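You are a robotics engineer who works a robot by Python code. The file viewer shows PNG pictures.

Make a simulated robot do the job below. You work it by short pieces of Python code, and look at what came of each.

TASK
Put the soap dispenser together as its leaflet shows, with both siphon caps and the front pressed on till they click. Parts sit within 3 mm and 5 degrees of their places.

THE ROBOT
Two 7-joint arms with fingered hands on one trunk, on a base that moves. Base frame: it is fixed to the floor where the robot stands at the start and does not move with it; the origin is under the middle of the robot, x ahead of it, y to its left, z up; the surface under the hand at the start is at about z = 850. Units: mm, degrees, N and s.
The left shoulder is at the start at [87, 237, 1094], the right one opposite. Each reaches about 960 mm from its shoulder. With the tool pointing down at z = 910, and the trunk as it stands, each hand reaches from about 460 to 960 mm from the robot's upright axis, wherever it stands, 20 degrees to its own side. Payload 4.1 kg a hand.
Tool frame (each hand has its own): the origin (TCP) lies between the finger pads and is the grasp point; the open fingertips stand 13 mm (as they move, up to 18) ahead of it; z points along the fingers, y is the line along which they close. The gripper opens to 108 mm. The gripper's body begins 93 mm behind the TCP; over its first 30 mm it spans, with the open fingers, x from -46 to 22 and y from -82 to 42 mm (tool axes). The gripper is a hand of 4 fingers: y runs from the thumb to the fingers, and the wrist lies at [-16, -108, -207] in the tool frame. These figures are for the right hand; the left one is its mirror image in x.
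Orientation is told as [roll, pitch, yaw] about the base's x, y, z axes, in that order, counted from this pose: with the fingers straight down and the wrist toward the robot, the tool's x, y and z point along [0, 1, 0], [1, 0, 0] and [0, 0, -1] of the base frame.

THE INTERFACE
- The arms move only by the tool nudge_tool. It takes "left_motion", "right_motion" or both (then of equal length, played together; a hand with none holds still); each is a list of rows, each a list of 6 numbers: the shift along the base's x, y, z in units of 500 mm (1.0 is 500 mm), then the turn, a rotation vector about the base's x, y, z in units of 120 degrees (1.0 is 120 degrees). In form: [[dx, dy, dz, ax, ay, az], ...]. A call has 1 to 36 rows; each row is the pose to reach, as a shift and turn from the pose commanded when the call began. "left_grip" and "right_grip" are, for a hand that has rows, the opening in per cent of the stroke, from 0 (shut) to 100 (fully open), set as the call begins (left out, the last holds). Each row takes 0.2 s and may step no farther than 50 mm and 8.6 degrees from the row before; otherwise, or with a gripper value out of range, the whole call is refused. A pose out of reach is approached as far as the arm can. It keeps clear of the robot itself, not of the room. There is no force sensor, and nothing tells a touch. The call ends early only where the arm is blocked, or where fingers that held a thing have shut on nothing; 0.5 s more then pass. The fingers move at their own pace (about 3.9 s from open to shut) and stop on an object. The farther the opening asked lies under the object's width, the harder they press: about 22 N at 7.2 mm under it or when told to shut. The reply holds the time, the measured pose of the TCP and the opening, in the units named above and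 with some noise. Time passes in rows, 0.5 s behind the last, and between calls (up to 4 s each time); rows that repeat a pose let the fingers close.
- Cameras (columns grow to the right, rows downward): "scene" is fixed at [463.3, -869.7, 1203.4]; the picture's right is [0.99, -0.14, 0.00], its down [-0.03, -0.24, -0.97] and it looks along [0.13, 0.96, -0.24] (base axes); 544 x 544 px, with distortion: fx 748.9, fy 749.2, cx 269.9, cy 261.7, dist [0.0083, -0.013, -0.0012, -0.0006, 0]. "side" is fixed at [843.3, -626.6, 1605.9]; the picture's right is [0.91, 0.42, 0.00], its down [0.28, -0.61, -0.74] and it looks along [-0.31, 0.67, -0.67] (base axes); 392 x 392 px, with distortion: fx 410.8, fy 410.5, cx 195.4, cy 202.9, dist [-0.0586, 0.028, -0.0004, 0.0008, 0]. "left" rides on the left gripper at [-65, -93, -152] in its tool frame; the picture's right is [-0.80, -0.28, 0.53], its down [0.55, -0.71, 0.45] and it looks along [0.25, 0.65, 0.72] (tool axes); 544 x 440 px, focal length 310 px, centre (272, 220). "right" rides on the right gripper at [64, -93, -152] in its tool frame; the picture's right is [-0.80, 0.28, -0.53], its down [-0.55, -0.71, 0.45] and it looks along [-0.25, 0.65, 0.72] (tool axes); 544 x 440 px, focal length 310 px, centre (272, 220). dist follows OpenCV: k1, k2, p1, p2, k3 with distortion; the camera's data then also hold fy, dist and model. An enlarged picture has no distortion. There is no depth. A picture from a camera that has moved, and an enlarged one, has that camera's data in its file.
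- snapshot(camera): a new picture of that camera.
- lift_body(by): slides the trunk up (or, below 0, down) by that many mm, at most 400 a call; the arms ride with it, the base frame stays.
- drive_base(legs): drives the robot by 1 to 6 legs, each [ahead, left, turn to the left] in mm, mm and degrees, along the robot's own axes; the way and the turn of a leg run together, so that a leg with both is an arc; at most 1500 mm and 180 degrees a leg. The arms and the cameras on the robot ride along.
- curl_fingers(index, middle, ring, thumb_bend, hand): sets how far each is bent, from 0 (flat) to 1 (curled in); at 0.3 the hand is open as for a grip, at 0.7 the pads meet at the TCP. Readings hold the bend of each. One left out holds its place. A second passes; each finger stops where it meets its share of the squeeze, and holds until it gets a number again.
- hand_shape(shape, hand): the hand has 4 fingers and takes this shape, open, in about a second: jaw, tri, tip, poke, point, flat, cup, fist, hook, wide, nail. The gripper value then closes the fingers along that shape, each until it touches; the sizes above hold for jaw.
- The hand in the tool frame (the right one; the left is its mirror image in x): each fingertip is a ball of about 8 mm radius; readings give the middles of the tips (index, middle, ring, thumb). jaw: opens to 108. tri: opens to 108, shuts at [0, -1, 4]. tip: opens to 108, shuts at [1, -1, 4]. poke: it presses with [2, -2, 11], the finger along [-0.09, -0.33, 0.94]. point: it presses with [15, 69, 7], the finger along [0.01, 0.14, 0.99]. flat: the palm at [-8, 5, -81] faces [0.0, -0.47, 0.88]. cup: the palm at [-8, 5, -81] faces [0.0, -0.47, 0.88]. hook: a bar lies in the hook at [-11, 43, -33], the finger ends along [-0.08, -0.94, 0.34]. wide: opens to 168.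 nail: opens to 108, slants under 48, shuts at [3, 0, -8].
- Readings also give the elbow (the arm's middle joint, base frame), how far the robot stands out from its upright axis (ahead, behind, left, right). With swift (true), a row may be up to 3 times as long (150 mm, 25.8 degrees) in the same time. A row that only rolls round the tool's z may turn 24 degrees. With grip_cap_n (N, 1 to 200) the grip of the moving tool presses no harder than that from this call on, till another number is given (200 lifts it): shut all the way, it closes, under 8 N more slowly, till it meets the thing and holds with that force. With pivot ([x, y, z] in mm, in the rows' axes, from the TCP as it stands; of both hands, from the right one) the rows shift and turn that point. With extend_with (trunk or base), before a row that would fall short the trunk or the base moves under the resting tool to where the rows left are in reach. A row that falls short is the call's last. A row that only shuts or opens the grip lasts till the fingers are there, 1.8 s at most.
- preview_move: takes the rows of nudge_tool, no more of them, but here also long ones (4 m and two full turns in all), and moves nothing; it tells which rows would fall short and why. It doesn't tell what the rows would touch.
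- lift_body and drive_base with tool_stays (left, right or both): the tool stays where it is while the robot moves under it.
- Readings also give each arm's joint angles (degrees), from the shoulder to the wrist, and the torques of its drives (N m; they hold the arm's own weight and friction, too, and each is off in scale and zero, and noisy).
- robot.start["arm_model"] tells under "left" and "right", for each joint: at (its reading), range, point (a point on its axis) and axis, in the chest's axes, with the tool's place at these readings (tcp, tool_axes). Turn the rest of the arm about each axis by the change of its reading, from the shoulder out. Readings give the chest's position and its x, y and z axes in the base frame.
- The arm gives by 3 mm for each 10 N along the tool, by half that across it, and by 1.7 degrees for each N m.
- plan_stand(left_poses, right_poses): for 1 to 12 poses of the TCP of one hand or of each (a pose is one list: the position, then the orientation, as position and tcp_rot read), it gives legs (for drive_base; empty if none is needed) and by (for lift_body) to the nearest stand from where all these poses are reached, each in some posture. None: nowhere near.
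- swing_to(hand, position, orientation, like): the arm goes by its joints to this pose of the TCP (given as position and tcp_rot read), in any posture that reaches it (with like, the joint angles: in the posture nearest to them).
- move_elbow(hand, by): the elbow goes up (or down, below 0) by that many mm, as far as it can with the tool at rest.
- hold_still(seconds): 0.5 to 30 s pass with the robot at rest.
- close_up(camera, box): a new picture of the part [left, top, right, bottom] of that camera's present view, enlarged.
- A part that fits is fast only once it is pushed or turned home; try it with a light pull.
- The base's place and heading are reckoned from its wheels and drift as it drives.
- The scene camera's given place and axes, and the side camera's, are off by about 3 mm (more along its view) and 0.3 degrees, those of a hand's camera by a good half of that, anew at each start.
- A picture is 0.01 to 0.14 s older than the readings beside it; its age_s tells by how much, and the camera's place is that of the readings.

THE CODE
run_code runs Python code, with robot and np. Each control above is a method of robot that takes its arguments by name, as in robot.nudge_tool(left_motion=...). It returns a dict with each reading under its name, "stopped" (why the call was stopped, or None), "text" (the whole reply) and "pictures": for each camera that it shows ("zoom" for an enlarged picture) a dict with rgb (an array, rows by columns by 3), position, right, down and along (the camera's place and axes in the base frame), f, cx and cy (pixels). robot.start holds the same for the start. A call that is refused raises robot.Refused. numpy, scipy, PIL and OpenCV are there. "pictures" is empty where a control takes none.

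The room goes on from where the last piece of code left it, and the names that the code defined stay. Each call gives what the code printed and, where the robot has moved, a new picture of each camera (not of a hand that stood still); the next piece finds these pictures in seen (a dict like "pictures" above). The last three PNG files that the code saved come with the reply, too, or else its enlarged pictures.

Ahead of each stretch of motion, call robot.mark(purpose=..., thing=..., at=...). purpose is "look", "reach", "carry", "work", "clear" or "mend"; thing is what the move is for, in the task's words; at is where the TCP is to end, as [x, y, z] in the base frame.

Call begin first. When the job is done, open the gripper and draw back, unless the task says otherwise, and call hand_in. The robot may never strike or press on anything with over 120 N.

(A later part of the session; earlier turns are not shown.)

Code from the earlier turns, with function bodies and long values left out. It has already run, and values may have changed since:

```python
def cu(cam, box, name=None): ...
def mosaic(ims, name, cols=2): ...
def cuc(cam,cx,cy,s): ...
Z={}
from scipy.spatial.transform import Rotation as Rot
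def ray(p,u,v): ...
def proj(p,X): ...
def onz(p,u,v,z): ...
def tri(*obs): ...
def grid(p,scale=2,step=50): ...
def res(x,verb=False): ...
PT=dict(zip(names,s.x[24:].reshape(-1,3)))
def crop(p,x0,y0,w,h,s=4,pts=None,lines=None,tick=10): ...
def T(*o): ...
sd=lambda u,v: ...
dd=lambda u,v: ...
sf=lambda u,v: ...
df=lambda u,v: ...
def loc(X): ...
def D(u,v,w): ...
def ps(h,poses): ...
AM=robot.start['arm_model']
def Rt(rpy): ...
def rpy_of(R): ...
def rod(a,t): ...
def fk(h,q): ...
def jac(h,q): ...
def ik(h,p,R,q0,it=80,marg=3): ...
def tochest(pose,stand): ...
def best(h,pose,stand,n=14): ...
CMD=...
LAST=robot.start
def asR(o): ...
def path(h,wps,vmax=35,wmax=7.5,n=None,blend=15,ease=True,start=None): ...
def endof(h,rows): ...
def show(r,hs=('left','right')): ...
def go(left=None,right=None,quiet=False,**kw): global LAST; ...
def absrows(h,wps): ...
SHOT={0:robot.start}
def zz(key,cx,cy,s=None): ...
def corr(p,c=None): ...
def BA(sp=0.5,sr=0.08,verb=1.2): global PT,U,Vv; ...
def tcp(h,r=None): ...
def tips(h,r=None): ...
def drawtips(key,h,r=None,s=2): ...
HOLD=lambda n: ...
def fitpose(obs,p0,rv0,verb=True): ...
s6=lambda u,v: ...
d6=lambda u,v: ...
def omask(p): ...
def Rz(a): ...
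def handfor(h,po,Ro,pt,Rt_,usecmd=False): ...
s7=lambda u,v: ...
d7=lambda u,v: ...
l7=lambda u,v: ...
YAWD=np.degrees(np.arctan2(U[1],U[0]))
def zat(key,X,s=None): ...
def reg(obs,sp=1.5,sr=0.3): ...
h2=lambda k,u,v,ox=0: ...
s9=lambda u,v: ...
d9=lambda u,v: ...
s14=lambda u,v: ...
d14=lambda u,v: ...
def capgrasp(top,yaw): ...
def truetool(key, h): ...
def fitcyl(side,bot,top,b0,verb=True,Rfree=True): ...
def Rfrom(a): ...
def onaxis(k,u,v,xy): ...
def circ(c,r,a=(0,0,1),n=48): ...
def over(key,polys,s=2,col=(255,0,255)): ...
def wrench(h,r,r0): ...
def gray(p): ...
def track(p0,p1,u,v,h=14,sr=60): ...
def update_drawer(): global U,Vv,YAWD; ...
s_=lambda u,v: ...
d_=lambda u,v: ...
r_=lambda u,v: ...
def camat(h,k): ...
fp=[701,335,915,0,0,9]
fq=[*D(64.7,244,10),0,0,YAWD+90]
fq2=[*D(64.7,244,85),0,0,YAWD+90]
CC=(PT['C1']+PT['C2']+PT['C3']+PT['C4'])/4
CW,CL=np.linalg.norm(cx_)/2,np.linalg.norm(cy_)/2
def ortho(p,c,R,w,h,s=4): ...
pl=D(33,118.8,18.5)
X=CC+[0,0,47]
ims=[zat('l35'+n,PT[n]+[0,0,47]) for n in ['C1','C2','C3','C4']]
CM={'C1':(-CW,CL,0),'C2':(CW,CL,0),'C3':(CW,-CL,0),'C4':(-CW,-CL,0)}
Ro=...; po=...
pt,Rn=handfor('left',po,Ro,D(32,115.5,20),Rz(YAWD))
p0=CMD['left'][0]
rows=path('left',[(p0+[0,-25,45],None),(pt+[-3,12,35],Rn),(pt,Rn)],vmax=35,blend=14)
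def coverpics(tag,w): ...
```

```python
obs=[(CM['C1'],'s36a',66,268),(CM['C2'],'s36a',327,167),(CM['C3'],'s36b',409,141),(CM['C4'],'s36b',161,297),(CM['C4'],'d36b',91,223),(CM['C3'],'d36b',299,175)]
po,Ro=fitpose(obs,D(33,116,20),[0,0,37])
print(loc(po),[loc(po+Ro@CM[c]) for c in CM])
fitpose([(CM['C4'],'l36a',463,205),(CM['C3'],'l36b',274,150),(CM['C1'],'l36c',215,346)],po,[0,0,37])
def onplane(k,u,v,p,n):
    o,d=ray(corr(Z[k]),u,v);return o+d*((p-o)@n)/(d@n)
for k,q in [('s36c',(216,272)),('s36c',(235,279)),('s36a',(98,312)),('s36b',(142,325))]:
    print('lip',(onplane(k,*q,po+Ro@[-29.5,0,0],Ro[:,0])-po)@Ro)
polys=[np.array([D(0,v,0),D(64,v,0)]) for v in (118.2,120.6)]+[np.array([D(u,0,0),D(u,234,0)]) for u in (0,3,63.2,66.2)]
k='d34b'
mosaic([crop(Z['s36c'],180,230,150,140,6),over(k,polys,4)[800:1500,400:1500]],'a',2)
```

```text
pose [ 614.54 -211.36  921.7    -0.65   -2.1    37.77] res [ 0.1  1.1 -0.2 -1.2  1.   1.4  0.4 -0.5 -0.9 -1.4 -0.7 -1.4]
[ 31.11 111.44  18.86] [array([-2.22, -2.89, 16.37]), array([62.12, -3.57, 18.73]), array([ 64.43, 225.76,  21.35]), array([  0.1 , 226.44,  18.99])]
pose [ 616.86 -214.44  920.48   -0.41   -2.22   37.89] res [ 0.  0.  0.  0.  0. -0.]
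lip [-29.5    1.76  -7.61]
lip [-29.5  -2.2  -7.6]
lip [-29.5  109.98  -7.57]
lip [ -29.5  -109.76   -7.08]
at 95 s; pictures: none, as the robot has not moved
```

View /workdir/runs/start0/a.png

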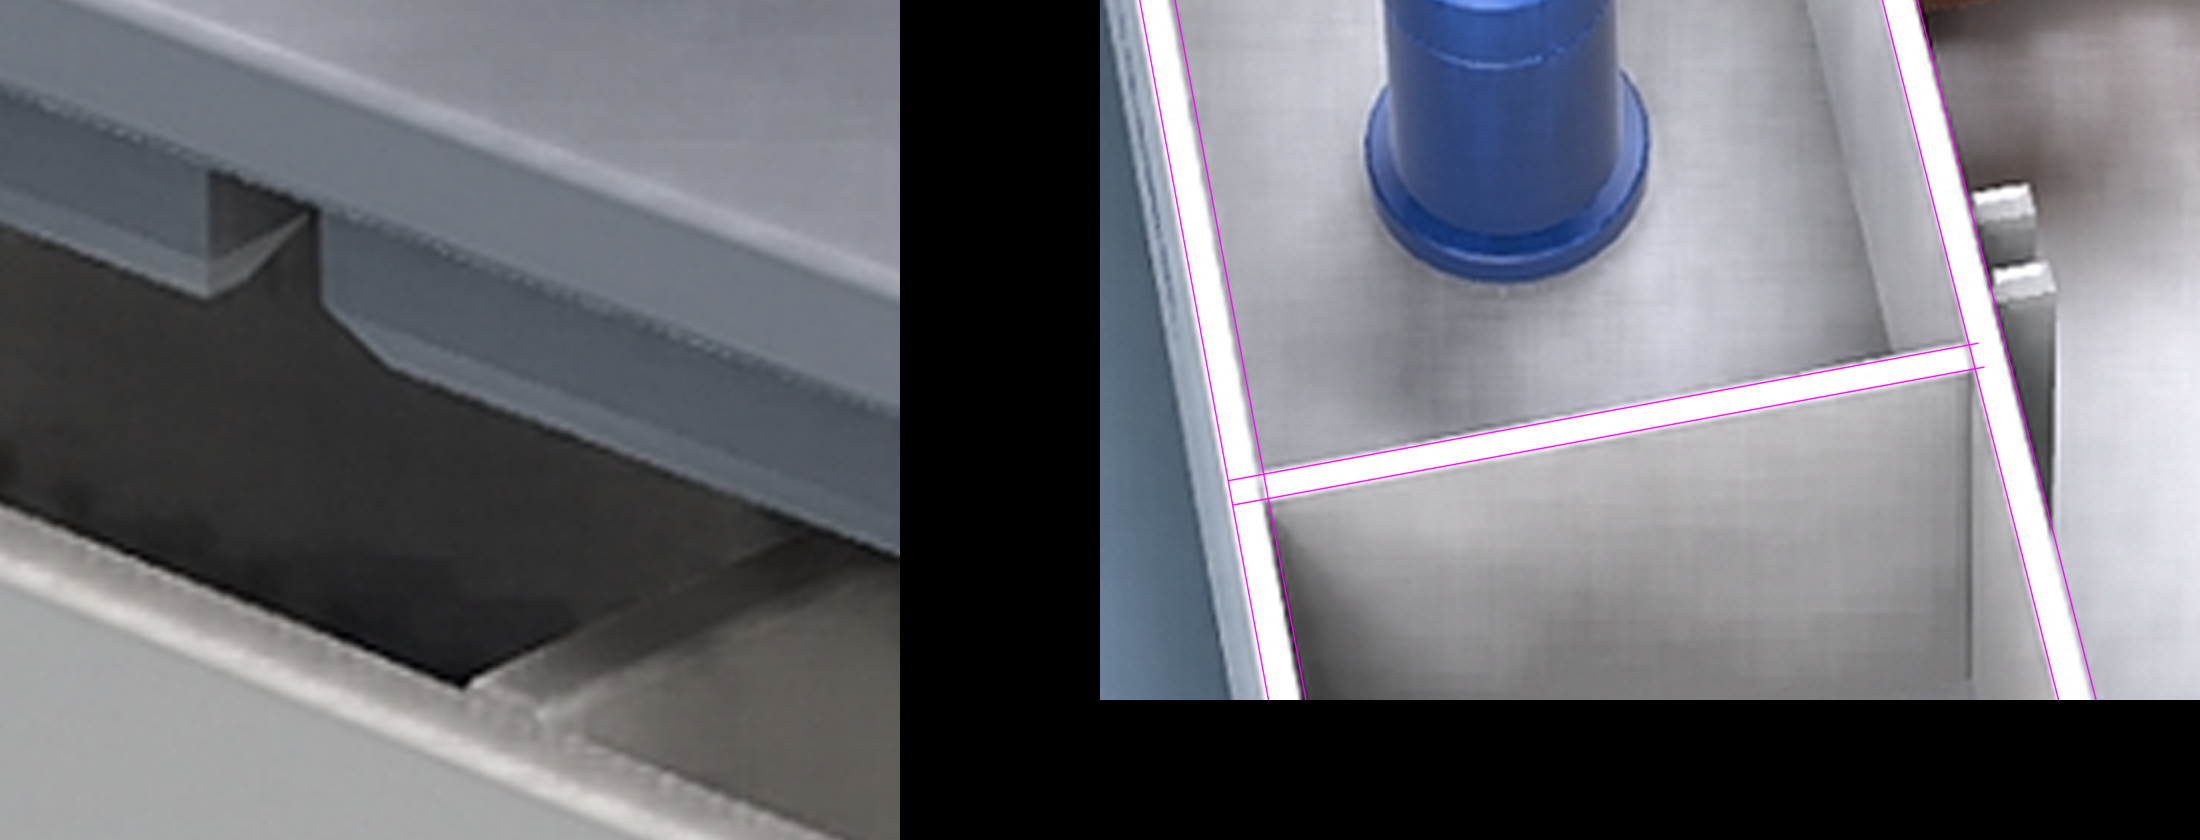

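```python
pt,Rn=handfor('left',po,Ro,D(33.0,119.2,12.5),Rz(YAWD),usecmd=True);print(pt,rpy_of(Rn))
r=go(path('left',[(pt,Rn)],n=3))
SH=37;SHOT[37]=LAST
coverpics('37',12)
```

```text
[ 623.17 -213.4   931.55] [-0.29  0.52 37.84]
t 96.7 stopped None base [-0.5, 2.0, -0.1] chest [2.4, -2.4, 1086.4]
left [623.2, -213.3, 928.8] [-0.4, 0.6, 37.9] cmd [ 623.17 -213.4   931.55] [-0.29  0.52 37.84] open 8.7 tri
   tips [[-8.9, 11.6, 3.5], [9.1, 11.7, 3.9], [26.8, -5.3, -71.2], [0.1, -14.4, 2.6]] bend [0.67, 0.66, 1.0, 0.66]
   q [108.5, 1.2, -87.8, 72.1, 79.1, -97.7, 128.7] tau [23.03, 10.89, 8.88, -3.02, -1.45, -0.4, -0.07] elbow [433.1, 67.2, 1182.4]
at 97 s; pictures: scene, left, side, a.png, b.png
```

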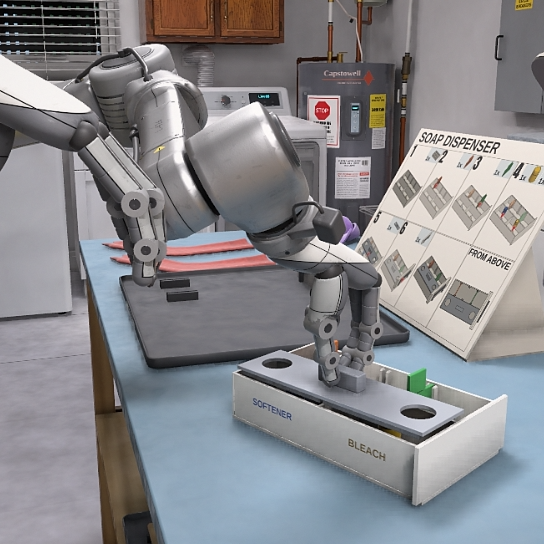

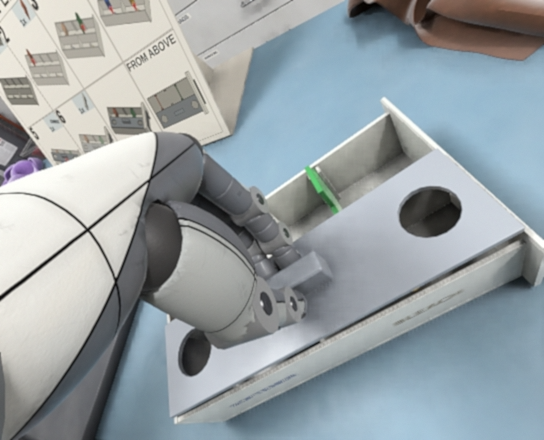

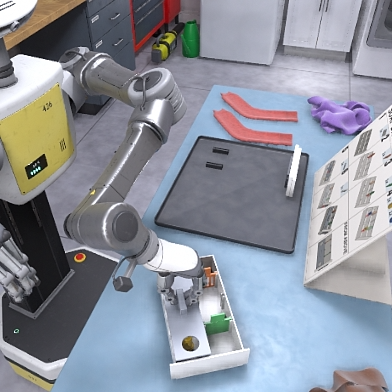

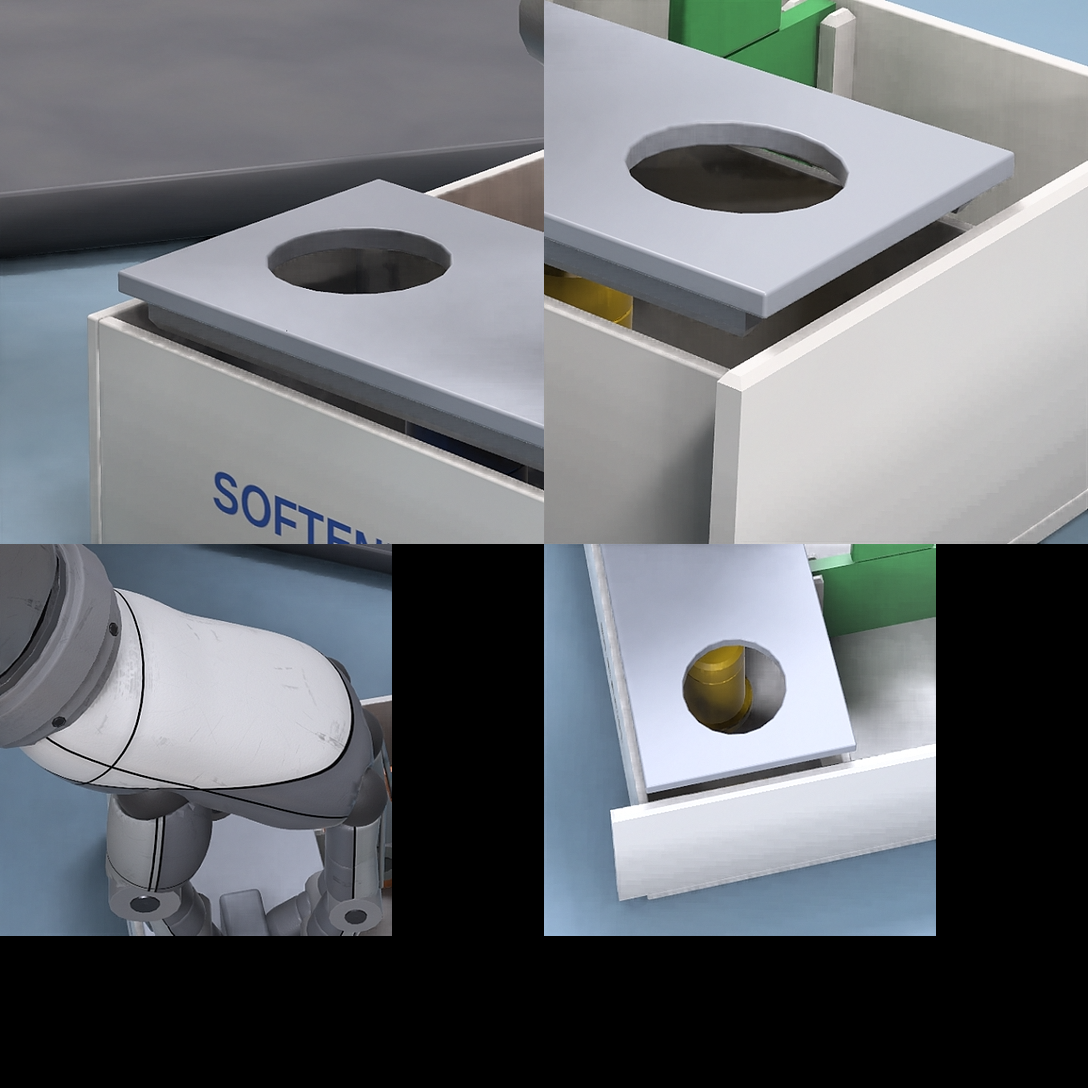

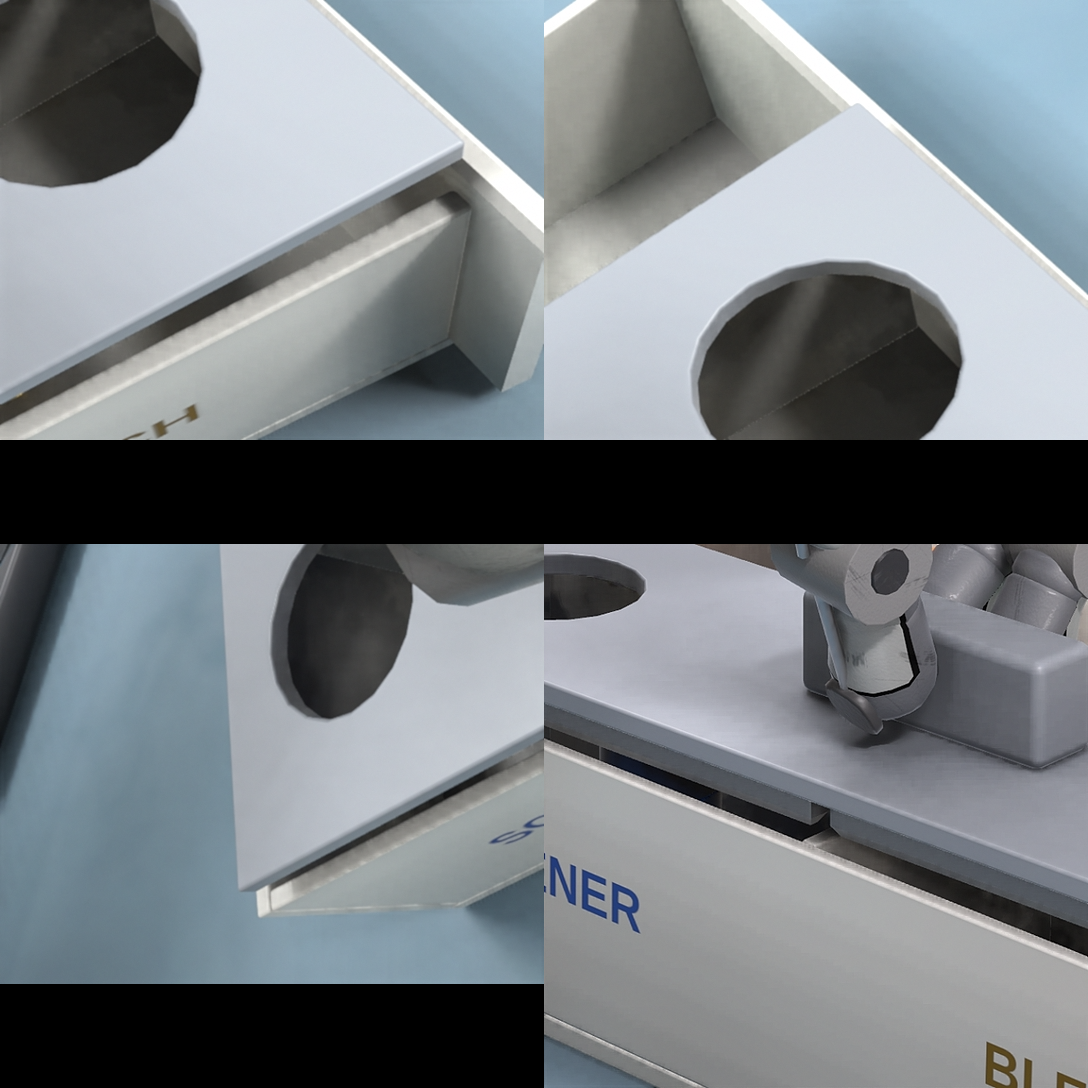

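```python
obs=[(CM['C1'],'s37a',117,273),(CM['C2'],'s37a',379,179),(CM['C3'],'s37b',471,153),(CM['C4'],'s37b',221,296),(CM['C4'],'d37b',102,246),(CM['C3'],'d37b',312,201)]
po,Ro=fitpose(obs,D(33,116,20),[0,0,37])
print(loc(po),[loc(po+Ro@CM[c]) for c in CM])
zat('l37d',PT['FRt']);zat('l37e',PT['A']);zat('l37f',D(-9,235,-20))
print(proj(corr(Z['l37d']),D(138.35,234.9,5)),proj(corr(Z['l37e']),[PT['A'],PT['Ab']]))
mosaic([Z['l37d'],Z['l37e'],Z['l37f']],'a',2)
```

```text
pose [ 622.24 -216.83  914.33   -1.14   -0.19   37.16] res [ 0.4 -0.  -0.4  0.   0.8  0.3  1.3  0.9 -0.8 -3.2 -1.9 -1.2]
[ 33.94 120.44  11.49] [array([1.76, 5.78, 9.1 ]), array([66.14,  5.79,  9.31]), array([ 66.12, 235.1 ,  13.88]), array([  1.74, 235.1 ,  13.67])]
[[244.43 240.08]] [[272.02 356.11]
 [566.67 339.38]]
at 97 s; pictures: a.png
```

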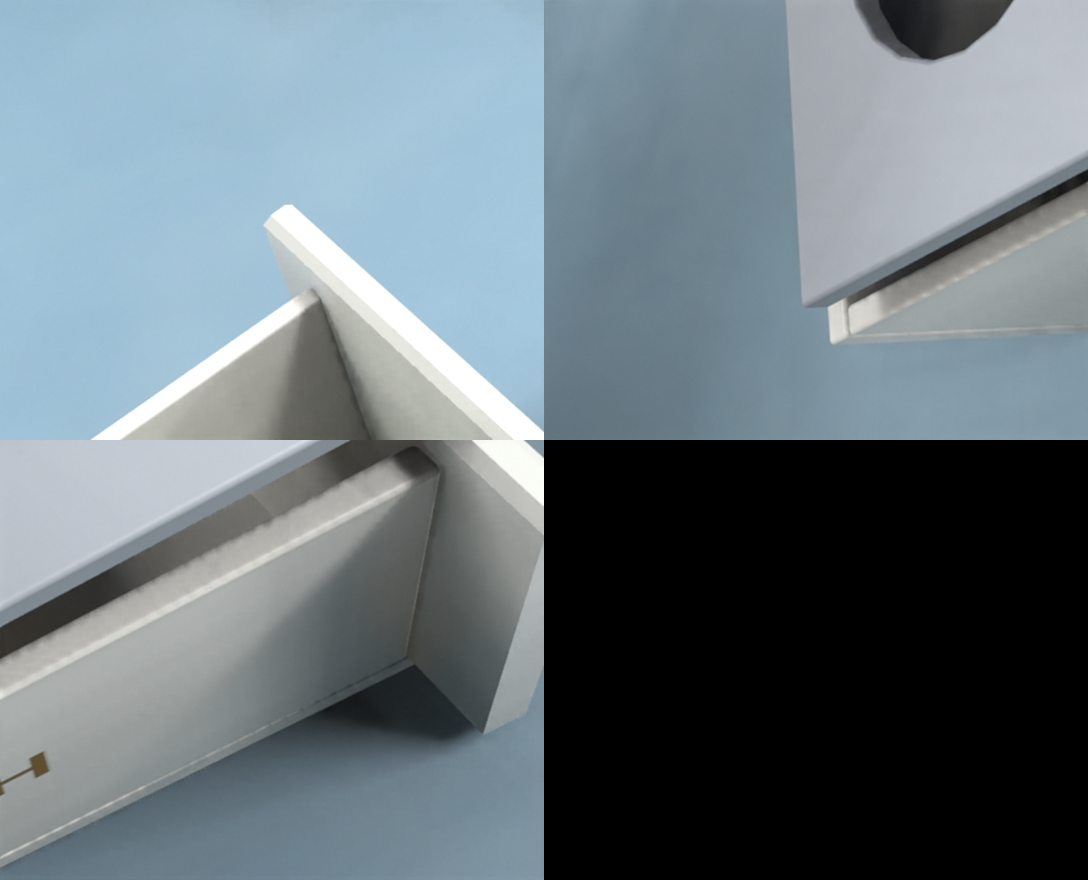

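```python
reg([('A','l37e',286,345),(D(138.35,234.9,5),'l37d',264,225),(D(-9,234.9,-47.6),'l37f',485,293),(D(0,234.9,0),'l37f',440,30),('Ab','l37c',464,362)],sp=3,sr=0.3)
obsl=[(CM['C4'],'l37a',463,143),(CM['C3'],'l37b',314,102),(CM['C1'],'l37e',259,306)]
p2,R2=fitpose(obsl,po,[0,0,37]);print(loc(p2),[loc(p2+R2@CM[c]) for c in CM])
po,Ro=fitpose(obs+obsl,po,[0,0,37]);print(loc(po),[loc(po+Ro@CM[c]) for c in CM])
```

```text
reg left 37 [-0.76  2.23  0.56  0.13 -0.3  -0.01] res [ 1.  -1.4 -1.6 -0.5 -1.5  2.   1.6 -1.  -0.3  1.6]
pose [ 622.87 -216.56  913.67   -0.47   -0.45   37.43] res [ 0.  0.  0. -0.  0. -0.]
[ 34.6  120.6   10.83] [array([1.88, 6.08, 9.64]), array([66.26,  5.78, 10.15]), array([ 67.32, 235.12,  12.02]), array([  2.94, 235.43,  11.52])]
pose [ 622.34 -216.34  914.08   -1.1    -0.04   37.19] res [ 0.5 -0.6 -0.5  0.3  0.1  1.4  1.1  0.8  0.4 -4.1 -0.8 -1.8  0.8  0.9 -0.5 -1.6  0.2  0. ]
[ 34.31 120.11  11.24] [array([2.07, 5.47, 9.02]), array([66.45,  5.44,  9.07]), array([ 66.55, 234.75,  13.45]), array([  2.17, 234.78,  13.41])]
at 97 s; pictures: none, as the robot has not moved
```

```python
Ro_=Rot.from_euler('xyz',[-0.95,-0.1,37.22],degrees=True).as_matrix()
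pt,Rn=handfor('left',po,Ro_,D(33.1,119.3,10.8),Rz(YAWD),usecmd=True);print(pt,rpy_of(Rn))
rows=path('left',[(pt,Rn)],n=1)+absrows('left',[(pt+[0,0,-d],Rn) for d in (1.5,3.5,6,8.5)])
r=go(rows)
SH=38;SHOT[38]=LAST
print(wrench('left',SHOT[38],SHOT[37]))
coverpics('38',4)
```

```text
[ 621.91 -213.7   931.14] [ 0.66  0.61 37.79]
t 98.2 stopped None base [-0.5, 2.0, -0.1] chest [2.1, -2.5, 1086.4]
left [622.3, -214.4, 923.3] [0.7, 0.6, 37.9] cmd [ 621.91 -213.7   922.64] [ 0.66  0.61 37.79] open 7.7 tri
   tips [[-8.8, 11.9, 4.8], [9.4, 11.7, 4.1], [26.8, -5.3, -71.2], [0.3, -14.1, 3.6]] bend [0.67, 0.66, 1.0, 0.67]
   q [108.1, 0.1, -88.2, 70.6, 79.3, -98.0, 127.8] tau [22.03, 9.89, 8.39, -3.01, -0.91, -0.4, -0.23] elbow [430.6, 58.8, 1177.7]
[-1.3   0.65 -1.94]
at 98 s; pictures: scene, left, side, a.png, b.png
```

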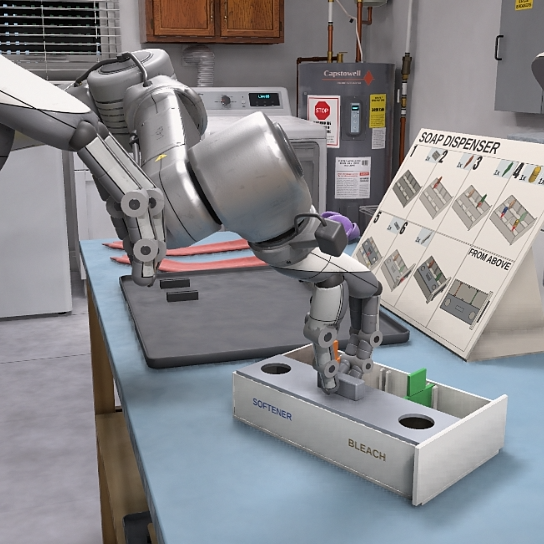

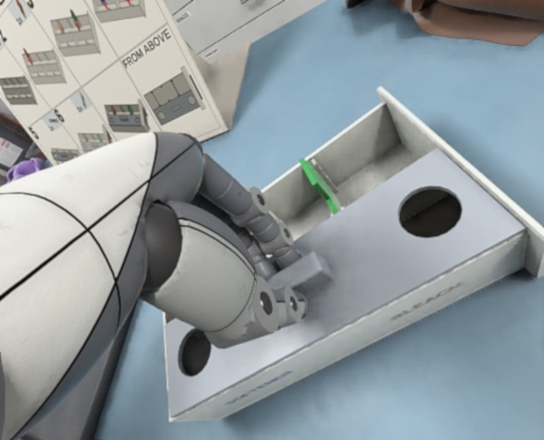

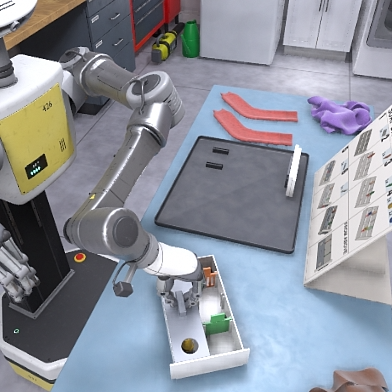

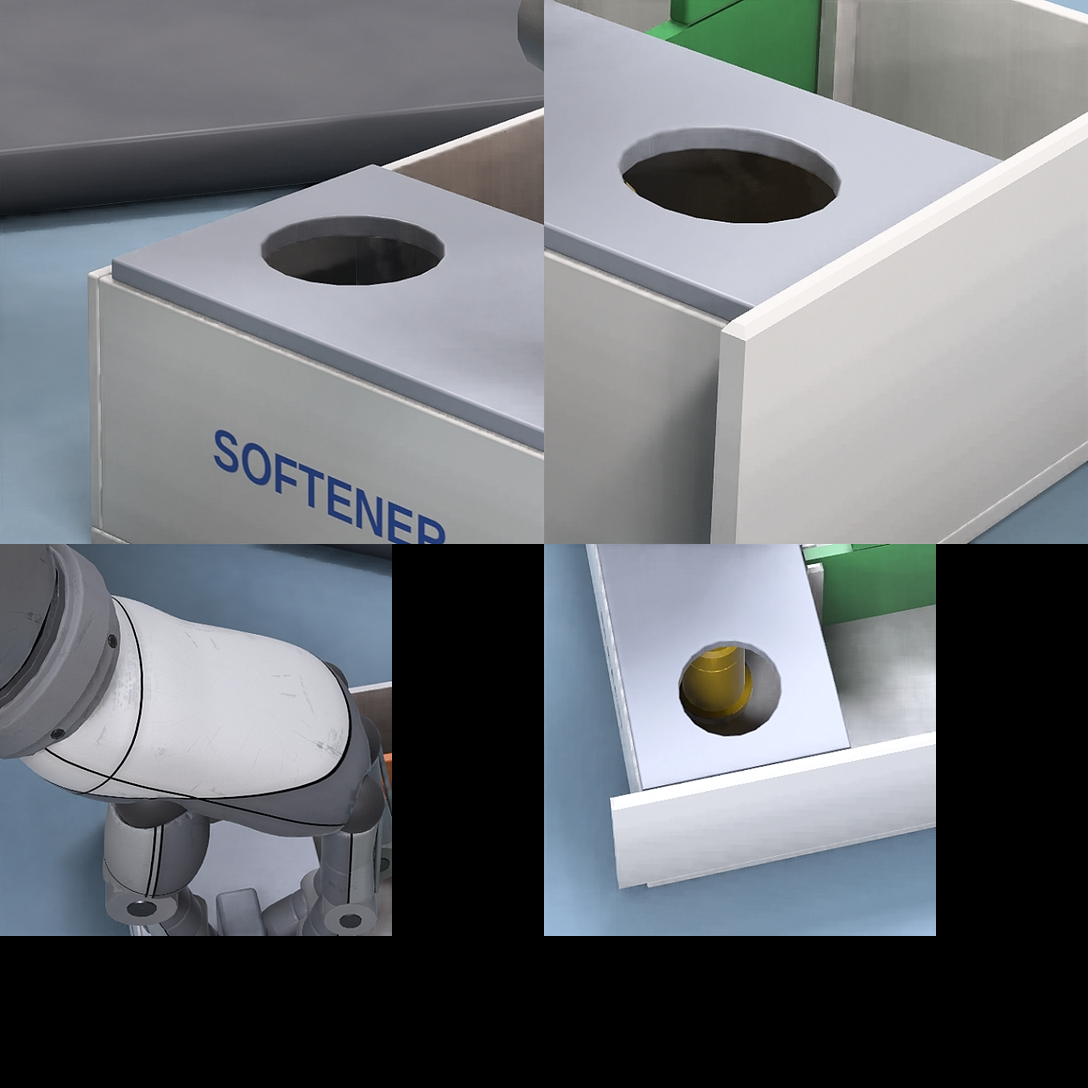

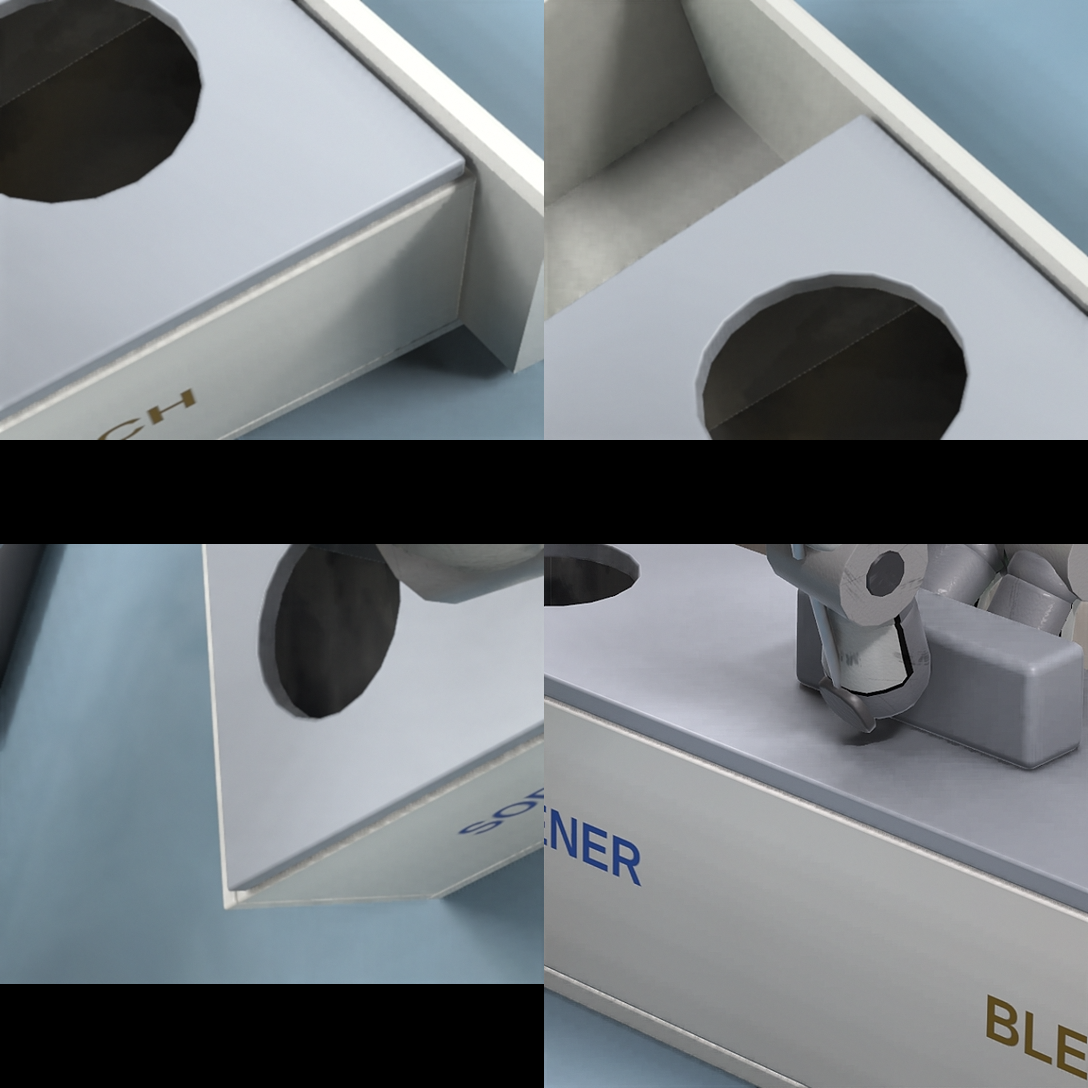

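```python
def bestfam(h,pose,stand,seeds):
    p,R=tochest(pose,stand);rg=np.array(AM[h]['range']);out=[]
    for q0 in seeds:
        q,ok,P=ik(h,p,R,q0,50)
        if ok and q[5]>0: out.append((min((q-rg[:,0]).min(),(rg[:,1]-q).min()),q,P[3]))
    return max(out,key=lambda o:o[0]) if out else (-1,np.zeros(7),None)
sp_=[[105,19,-95,57,-101,68,-104],[80,25,-70,65,-120,75,-104],[120,25,-120,65,-90,60,-100]]
sq_=[[77,85,-97,64,-36,93,59],[50,85,-70,70,-45,90,65],[95,90,-120,70,-25,90,55]]
for bx,by in [(30,0),(55,0),(62,-45),(48,45)]:
  for bh in [15,22,30]:
    for bz in [0,80]:
        st=(bx,by,bh,bz);a=bestfam('right',fp,st,sp_);b=bestfam('right',fq,st,sq_);c=bestfam('right',fq2,st,sq_)
        print(st,'pick',round(a[0]),a[1][3].round(),'place',round(b[0]),b[1][3].round(),'hover',round(c[0]),c[1].round())
```

```text
(30, 0, 15, 0) pick 34 47.0 place 24 58.0 hover 17 [  98.   76. -119.   56.  -26.   98.   56.]
(30, 0, 15, 80) pick 30 47.0 place 26 55.0 hover 25 [  92.   74. -121.   58.  -24.   90.   52.]
(30, 0, 22, 0) pick 44 57.0 place 25 64.0 hover 18 [  99.   87. -120.   61.  -28.   97.   57.]
(30, 0, 22, 80) pick 41 56.0 place 29 62.0 hover 25 [  91.   86. -122.   64.  -26.   89.   51.]
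(30, 0, 30, 0) pick 46 68.0 place 24 68.0 hover 17 [ 100.  100. -121.   65.  -32.   98.   57.]
(30, 0, 30, 80) pick 46 67.0 place 31 67.0 hover 24 [ 71.  99. -98.  67. -33.  91.  54.]
(55, 0, 15, 0) pick 35 52.0 place 27 66.0 hover 20 [ 100.   80. -118.   64.  -27.   95.   58.]
(55, 0, 15, 80) pick 31 53.0 place 29 63.0 hover 27 [  93.   79. -120.   66.  -26.   87.   54.]
(55, 0, 22, 0) pick 45 62.0 place 25 71.0 hover 20 [ 101.   91. -120.   68.  -30.   95.   59.]
(55, 0, 22, 80) pick 41 61.0 place 32 69.0 hover 25 [  93.   90. -122.   71.  -28.   86.   54.]
(55, 0, 30, 0) pick 45 72.0 place 26 74.0 hover 19 [ 102.  104. -121.   72.  -34.   96.   60.]
(55, 0, 30, 80) pick 45 71.0 place 35 74.0 hover 27 [ 71. 103. -98.  74. -33.  88.  56.]
(62, -45, 15, 0) pick 26 39.0 place 28 71.0 hover 24 [ 101.   79. -118.   69.  -27.   91.   63.]
(62, -45, 15, 80) pick 23 40.0 place 34 69.0 hover 28 [  94.   77. -119.   71.  -26.   83.   59.]
(62, -45, 22, 0) pick 37 51.0 place 29 75.0 hover 25 [ 102.   90. -119.   74.  -30.   90.   64.]
(62, -45, 22, 80) pick 34 52.0 place 36 74.0 hover 29 [ 77.  90. -96.  75. -36.  86.  65.]
(62, -45, 30, 0) pick 44 63.0 place 30 80.0 hover 23 [ 103.  103. -120.   78.  -34.   92.   66.]
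(62, -45, 30, 80) pick 46 62.0 place 39 80.0 hover 31 [ 73. 102. -97.  80. -34.  84.  62.]
(48, 45, 15, 0) pick 42 62.0 place 23 59.0 hover 15 [  98.   80. -119.   57.  -28.  100.   53.]
(48, 45, 15, 80) pick 39 62.0 place 25 57.0 hover 23 [  91.   79. -121.   59.  -26.   92.   48.]
(48, 45, 22, 0) pick 47 71.0 place 24 64.0 hover 15 [  99.   92. -121.   61.  -30.  100.   53.]
(48, 45, 22, 80) pick 47 70.0 place 27 62.0 hover 24 [  91.   90. -122.   64.  -27.   91.   48.]
(48, 45, 30, 0) pick 46 80.0 place 22 67.0 hover 14 [ 100.  104. -122.   65.  -34.  101.   54.]
(48, 45, 30, 80) pick 44 80.0 place 30 67.0 hover 22 [ 69. 103. -99.  67. -33.  93.  50.]
at 98 s; pictures: none, as the robot has not moved
```

```python
p0=CMD['left'][0]
robot.mark(purpose='clear',thing='cover',at=[506,310,1060])
r=go(HOLD(1),left_grip=22,quiet=True)
rows=path('left',[(p0+[0,0,60],None),([506,310,1060],[0,0,-71])],vmax=44,wmax=8.2,blend=16)
print(robot.preview_move(left_motion=rows)['text'])
r=go(rows)
update_drawer()
robot.mark(purpose='reach',thing='front',at=[702,335,916])
r=robot.drive_base(legs=[[45,-10,26]]);LAST=r;print(r['text'])
```

```text
every row is in reach
left fingertips at the last pose, as now bent (base frame): [[503.0, 288.0, 1054.0], [520.0, 294.0, 1055.0], [529.0, 326.0, 1119.0], [500.0, 330.0, 1056.0]]
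t 103.7 stopped None base [-0.5, 2.0, -0.1] chest [1.9, 1.4, 1085.7]
left [504.5, 311.4, 1059.8] [0.0, -0.1, -70.8] cmd [ 506.  310. 1060.] [  0.   0. -71.] open 22.5 tri
   tips [[-9.2, 19.5, 4.8], [9.1, 20.5, 3.9], [27.7, -8.7, -59.5], [1.1, -20.9, 3.0]] bend [0.61, 0.61, 0.95, 0.62]
   q [90.1, 97.8, -67.3, 120.0, 131.9, -64.5, -29.1] tau [14.01, 2.71, 10.48, -4.19, -0.39, 0.67, -0.12] elbow [183.5, 586.3, 1231.0]
A s_d1 [12.05  0.39] 0.98; A d_d1 [4.29 2.21] 0.6; B s_d2 [11.05  0.38] 0.98; B d_d1 [4.49 2.56] 0.95; Ab s_d1 [10.98  0.24] 0.99; FLb s_d3 [14.3   1.33] 0.99; FLb d_d3 [4.03 3.86] 0.97; FRb s_d4 [13.29  1.42] 0.99; FRb d_d4 [3.84 4.51] 0.99; FLt s_d3 [14.2   1.13] 1.0; FLt d_d3 [4.25 4.42] 0.98; FRt s_d4 [13.34  1.01] 1.0; FRt d_d4 [5.08 4.51] 0.97; 
drawer [ 522.48 -141.44   37.17] shift [ 2.   -0.46 -0.06] rms 0.27104501367485484 12
t: 105.8
left_position: [362.4, 503.0, 1059.3]
left_tcp_rot: [-0.1, -0.2, -44.5]
left_opening: 22.5
left_shape: tri
left_bend: [0.61, 0.61, 0.95, 0.62]
left_fingertips: [[-9.2, 19.5, 4.8], [9.1, 20.5, 3.9], [27.7, -8.7, -59.5], [1.1, -20.9, 3.0]]
left_joint angles: [90.1, 97.6, -67.3, 119.9, 131.8, -64.5, -29.0]
left_joint torques: [13.66, 2.56, 10.51, -3.5, -0.35, 0.59, -0.11]
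left_elbow: [-46.8, 609.2, 1226.1]
right_position: [561.4, -173.5, 1081.8]
right_tcp_rot: [-0.1, 0.1, 26.2]
right_opening: 107.9
right_shape: jaw
right_bend: [0.3, 0.3, 0.3, 0.3]
right_fingertips: [[9.5, 61.2, 4.0], [-9.8, 61.5, 4.5], [-28.2, 61.6, 0.2], [-6.2, -61.1, 1.7]]
right_joint angles: [67.2, 129.2, -48.5, 128.5, -70.6, 60.0, -152.9]
right_joint torques: [3.09, 7.74, 7.23, -4.52, 0.23, -0.65, -0.08]
right_elbow: [282.0, -511.8, 1268.9]
trunk travel left (down, up): [-593.0, 347.0]
robot x, y, heading: [49.1, -0.4, 26.3]
stands out: [562.0, 289.0, 665.0, 646.0]
chest position: [48.3, 1.7, 1085.9]
chest axes: [[0.897, 0.442, -0.0024], [-0.442, 0.897, 0.0], [0.0022, 0.001, 1.0]]
at 106 s; pictures: scene, right, left, side, 507_zoom.png, 508_zoom.png, 509_zoom.png
```

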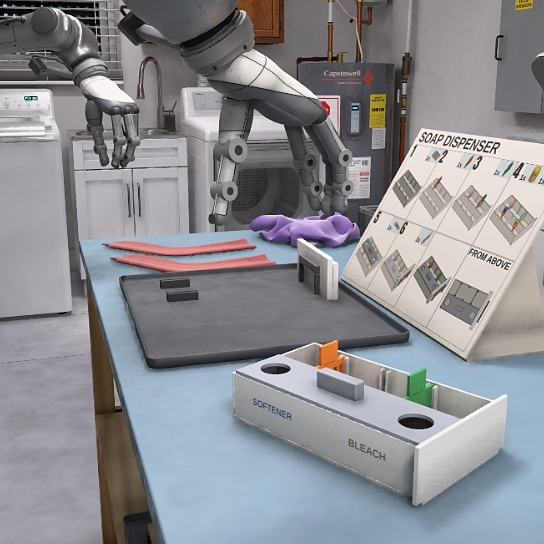

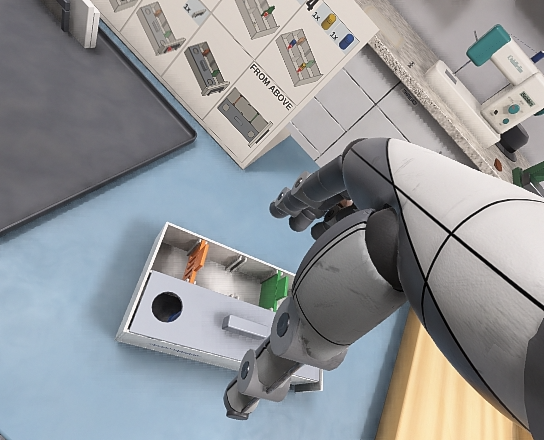

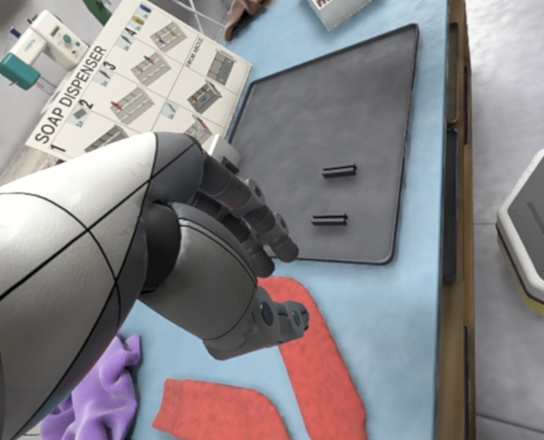

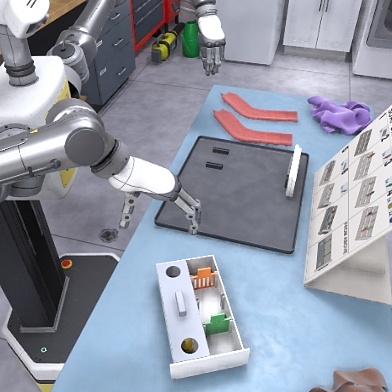

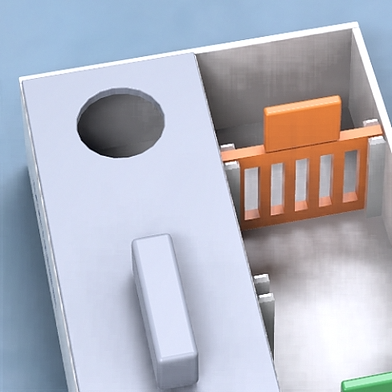

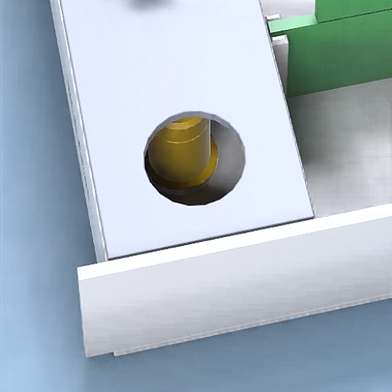

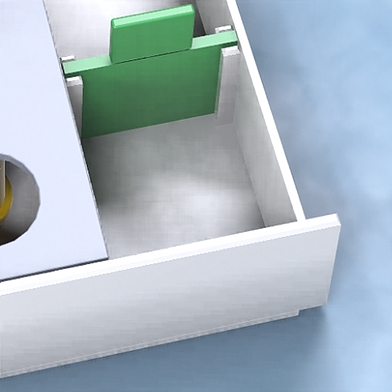

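```python
SH=39;SHOT[39]=LAST
for h in CMD: CMD[h]=(np.array(LAST[h+'_position'],float),Rt(LAST[h+'_tcp_rot']))
zat('r39a',PT['A']);zat('r39b',PT['B']);zz('r39c',75,30);zat('r39d',PT['FLb'])
mosaic([Z['r39a'],Z['r39b'],Z['r39c'],Z['r39d']],'a',2)
F={'topNL':T(sf(515,366),df(871,612)),'topNR':T(sf(601,358),df(935,618)),
'topFL':T(sf(60,58),df(987,33),('l_f1',75,303)),'topFR':T(sf(134,52),df(1048,38)),
'botNL':T(sf(506,983),df(802,954),('l_f2',436,245)),'botNR':T(sf(590,978),df(863,961)),'botFL':T(sf(57,628),('l_f1',226,399)),
'railTL':T(sf(609,445),df(930,672)),'railTR':T(sf(683,436),df(987,678)),
'railBL':T(sf(597,980),df(866,970)),'railBR':T(sf(672,973),df(922,977)),
'hdl':T(sf(338,476),df(829,568)),'hdlb':T(sf(336,584),df(818,630))}
FY=8.8;F0=(F['botNL'][0]+F['botFL'][0])/2
print(F0,np.degrees(np.arctan2(*((F['botFL'][0]-F['botNL'][0])[:2]*[-1,1]))))
for k,v in F.items(): print(k,(v[0]-F0)@Rz(FY),v[1])
print('railFar',(onz(corr(Z['d_front']),*df(1096,97)[1:],F['railTR'][0][2])-F0)@Rz(FY))
g=np.array([697,335,897]);pl=D(64.7,248,0)
wl=[(g+[0,0,80],[0,4,FY]),(g,None),(g+[0,0,90],None),([705,20,990],[0,4,68]),(pl+[0,0,85],[0,4,YAWD+90]),(pl+[0,0,20],None)]
print(robot.preview_move(right_motion=absrows('right',wl))['text'])
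print(Rt([0,4,0])@[0,-108,-207],Rt([0,4,0])@[0,16,4])
```

```text
[696.69 333.7  855.44] 8.365905548310279
topNL [ -0.58 -77.05  67.55] [0.48, 0.48]
topNR [  8.95 -76.59  67.85] [0.15, 0.15]
topFL [ 0.11 78.18 68.94] [0.22, 0.26, 0.46]
topFR [10.06 79.92 68.87] [0.05, 0.05]
botNL [ -0.59 -77.53   0.18] [0.36, 0.31, 0.13]
botNR [  8.9  -76.63  -0.14] [0.07, 0.07]
botFL [ 0.59 77.53 -0.18] [0.31, 0.31]
railTL [  9.76 -77.51  58.52] [0.22, 0.22]
railTR [ 18.14 -77.16  58.89] [0.1, 0.1]
railBL [  9.36 -78.29  -0.12] [0.26, 0.26]
railBR [ 17.98 -77.7   -0.13] [0.07, 0.07]
hdl [ -7.84 -42.59  47.93] [0.25, 0.25]
hdlb [ -7.77 -42.51  35.77] [0.35, 0.35]
railFar [19.46 80.28 58.89]
right hand would fall short: row 4, 5, 6 (row 4: joint 7 at its end (1 is at the shoulder); short by 41.0 mm and 8.0 degrees; another posture of the arm reaches the last pose; with extend_with the robot looks for a place from which the rows are in reach)
right fingertips at the last pose, as now bent (base frame): [[680.0, -257.0, 916.0], [695.0, -245.0, 916.0], [709.0, -234.0, 920.0], [766.0, -344.0, 926.0]]
[-93.3    0.   214.03] [15.68  0.   -5.11]
at 106 s; pictures: scene, side, a.png
```

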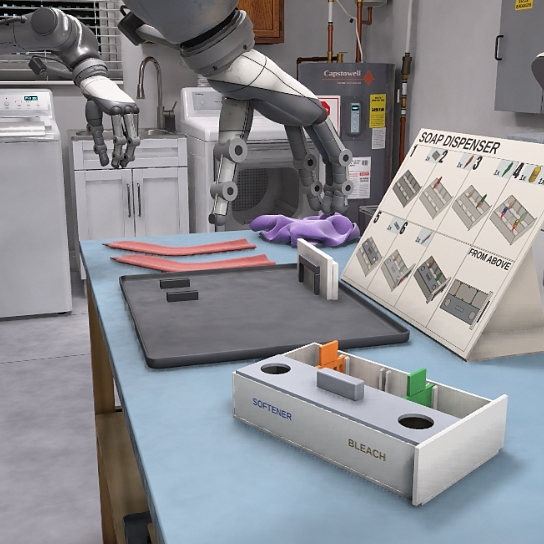

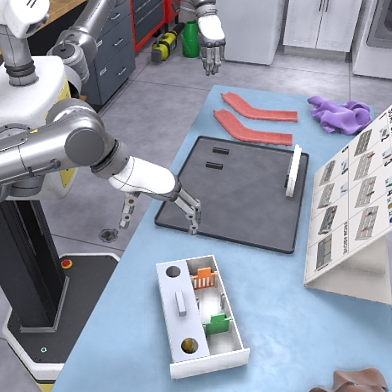

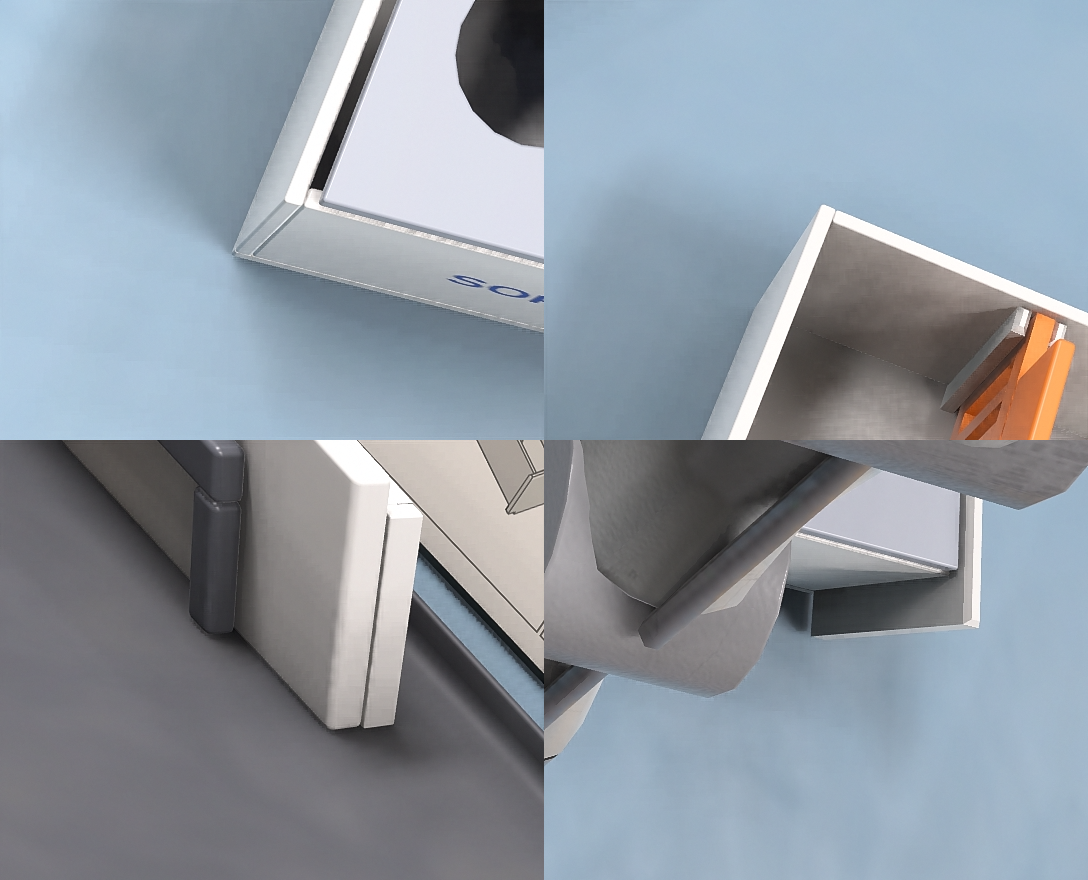

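```python
reg([('A','r39a',285,202),('Ab','r39a',233,254),('B','r39b',277,204),('FLt','r39d',436,188),(F['railTR'][0],'r39c',423,76),(F['railBR'][0],'r39c',393,285)],sp=4,sr=0.4)
pt_,Rt_=truetool('r39a','right');print(pt_-tcp('right')[0],rpy_of(Rt_),LAST['right_tcp_rot'])
tail=[(g+[0,0,80],[0,4,FY]),(g,None),(g+[0,0,90],None),([705,20,990],[0,4,68]),(pl+[0,0,85],[0,4,YAWD+90]),(pl+[0,0,20],None)]
for pre in [[([620,-60,1000],[0,0,10])],[([660,-100,1010],[0,0,0])],[([620,50,1080],[0,0,20])],[([680,-50,1080],[0,0,26])],[([600,100,1120],[0,0,10])],[([680,0,1000],[0,0,40])]]:
    print(pre,robot.preview_move(right_motion=absrows('right',pre+tail))['text'].split('\n')[0])
```

```text
reg right 39 [-0.17  2.38 -0.32 -0.18 -0.17  0.23] res [-0.6 -1.8 -0.2  0.7  2.5  0.9 -0.5  0.6 -2.1  0.2  1.  -0.3]
[-2.   -1.89 -1.46] [ 0.12  0.28 26.01] [-0.1, 0.1, 26.2]
[([620, -60, 1000], [0, 0, 10])] right hand would fall short: row 5, 6, 7 (row 5: joint 7 at its end (1 is at the shoulder); short by 43.0 mm and 8.0 degrees; another posture of the arm reaches the last pose; with extend_with the robot looks for a place from which the rows are in reach)
[([660, -100, 1010], [0, 0, 0])] right hand would fall short: row 5, 6, 7 (row 5: joint 7 at its end (1 is at the shoulder); short by 43.0 mm and 8.0 degrees; another posture of the arm reaches the last pose; with extend_with the robot looks for a place from which the rows are in reach)
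[([620, 50, 1080], [0, 0, 20])] right hand would fall short: row 5, 6, 7 (row 5: joint 7 at its end (1 is at the shoulder); short by 40.0 mm and 8.0 degrees; another posture of the arm reaches the last pose; with extend_with the robot looks for a place from which the rows are in reach)
[([680, -50, 1080], [0, 0, 26])] right hand would fall short: row 5, 6, 7 (row 5: joint 7 at its end (1 is at the shoulder); short by 40.0 mm and 8.0 degrees; another posture of the arm reaches the last pose; with extend_with the robot looks for a place from which the rows are in reach)
[([600, 100, 1120], [0, 0, 10])] right hand would fall short: row 5, 6, 7 (row 5: joint 7 at its end (1 is at the shoulder); short by 40.0 mm and 8.0 degrees; another posture of the arm reaches the last pose; with extend_with the robot looks for a place from which the rows are in reach)
[([680, 0, 1000], [0, 0, 40])] right hand would fall short: row 5, 6, 7 (row 5: joint 7 at its end (1 is at the shoulder); short by 40.0 mm and 8.0 degrees; another posture of the arm reaches the last pose; with extend_with the robot looks for a place from which the rows are in reach)
at 106 s; pictures: scene, side
```

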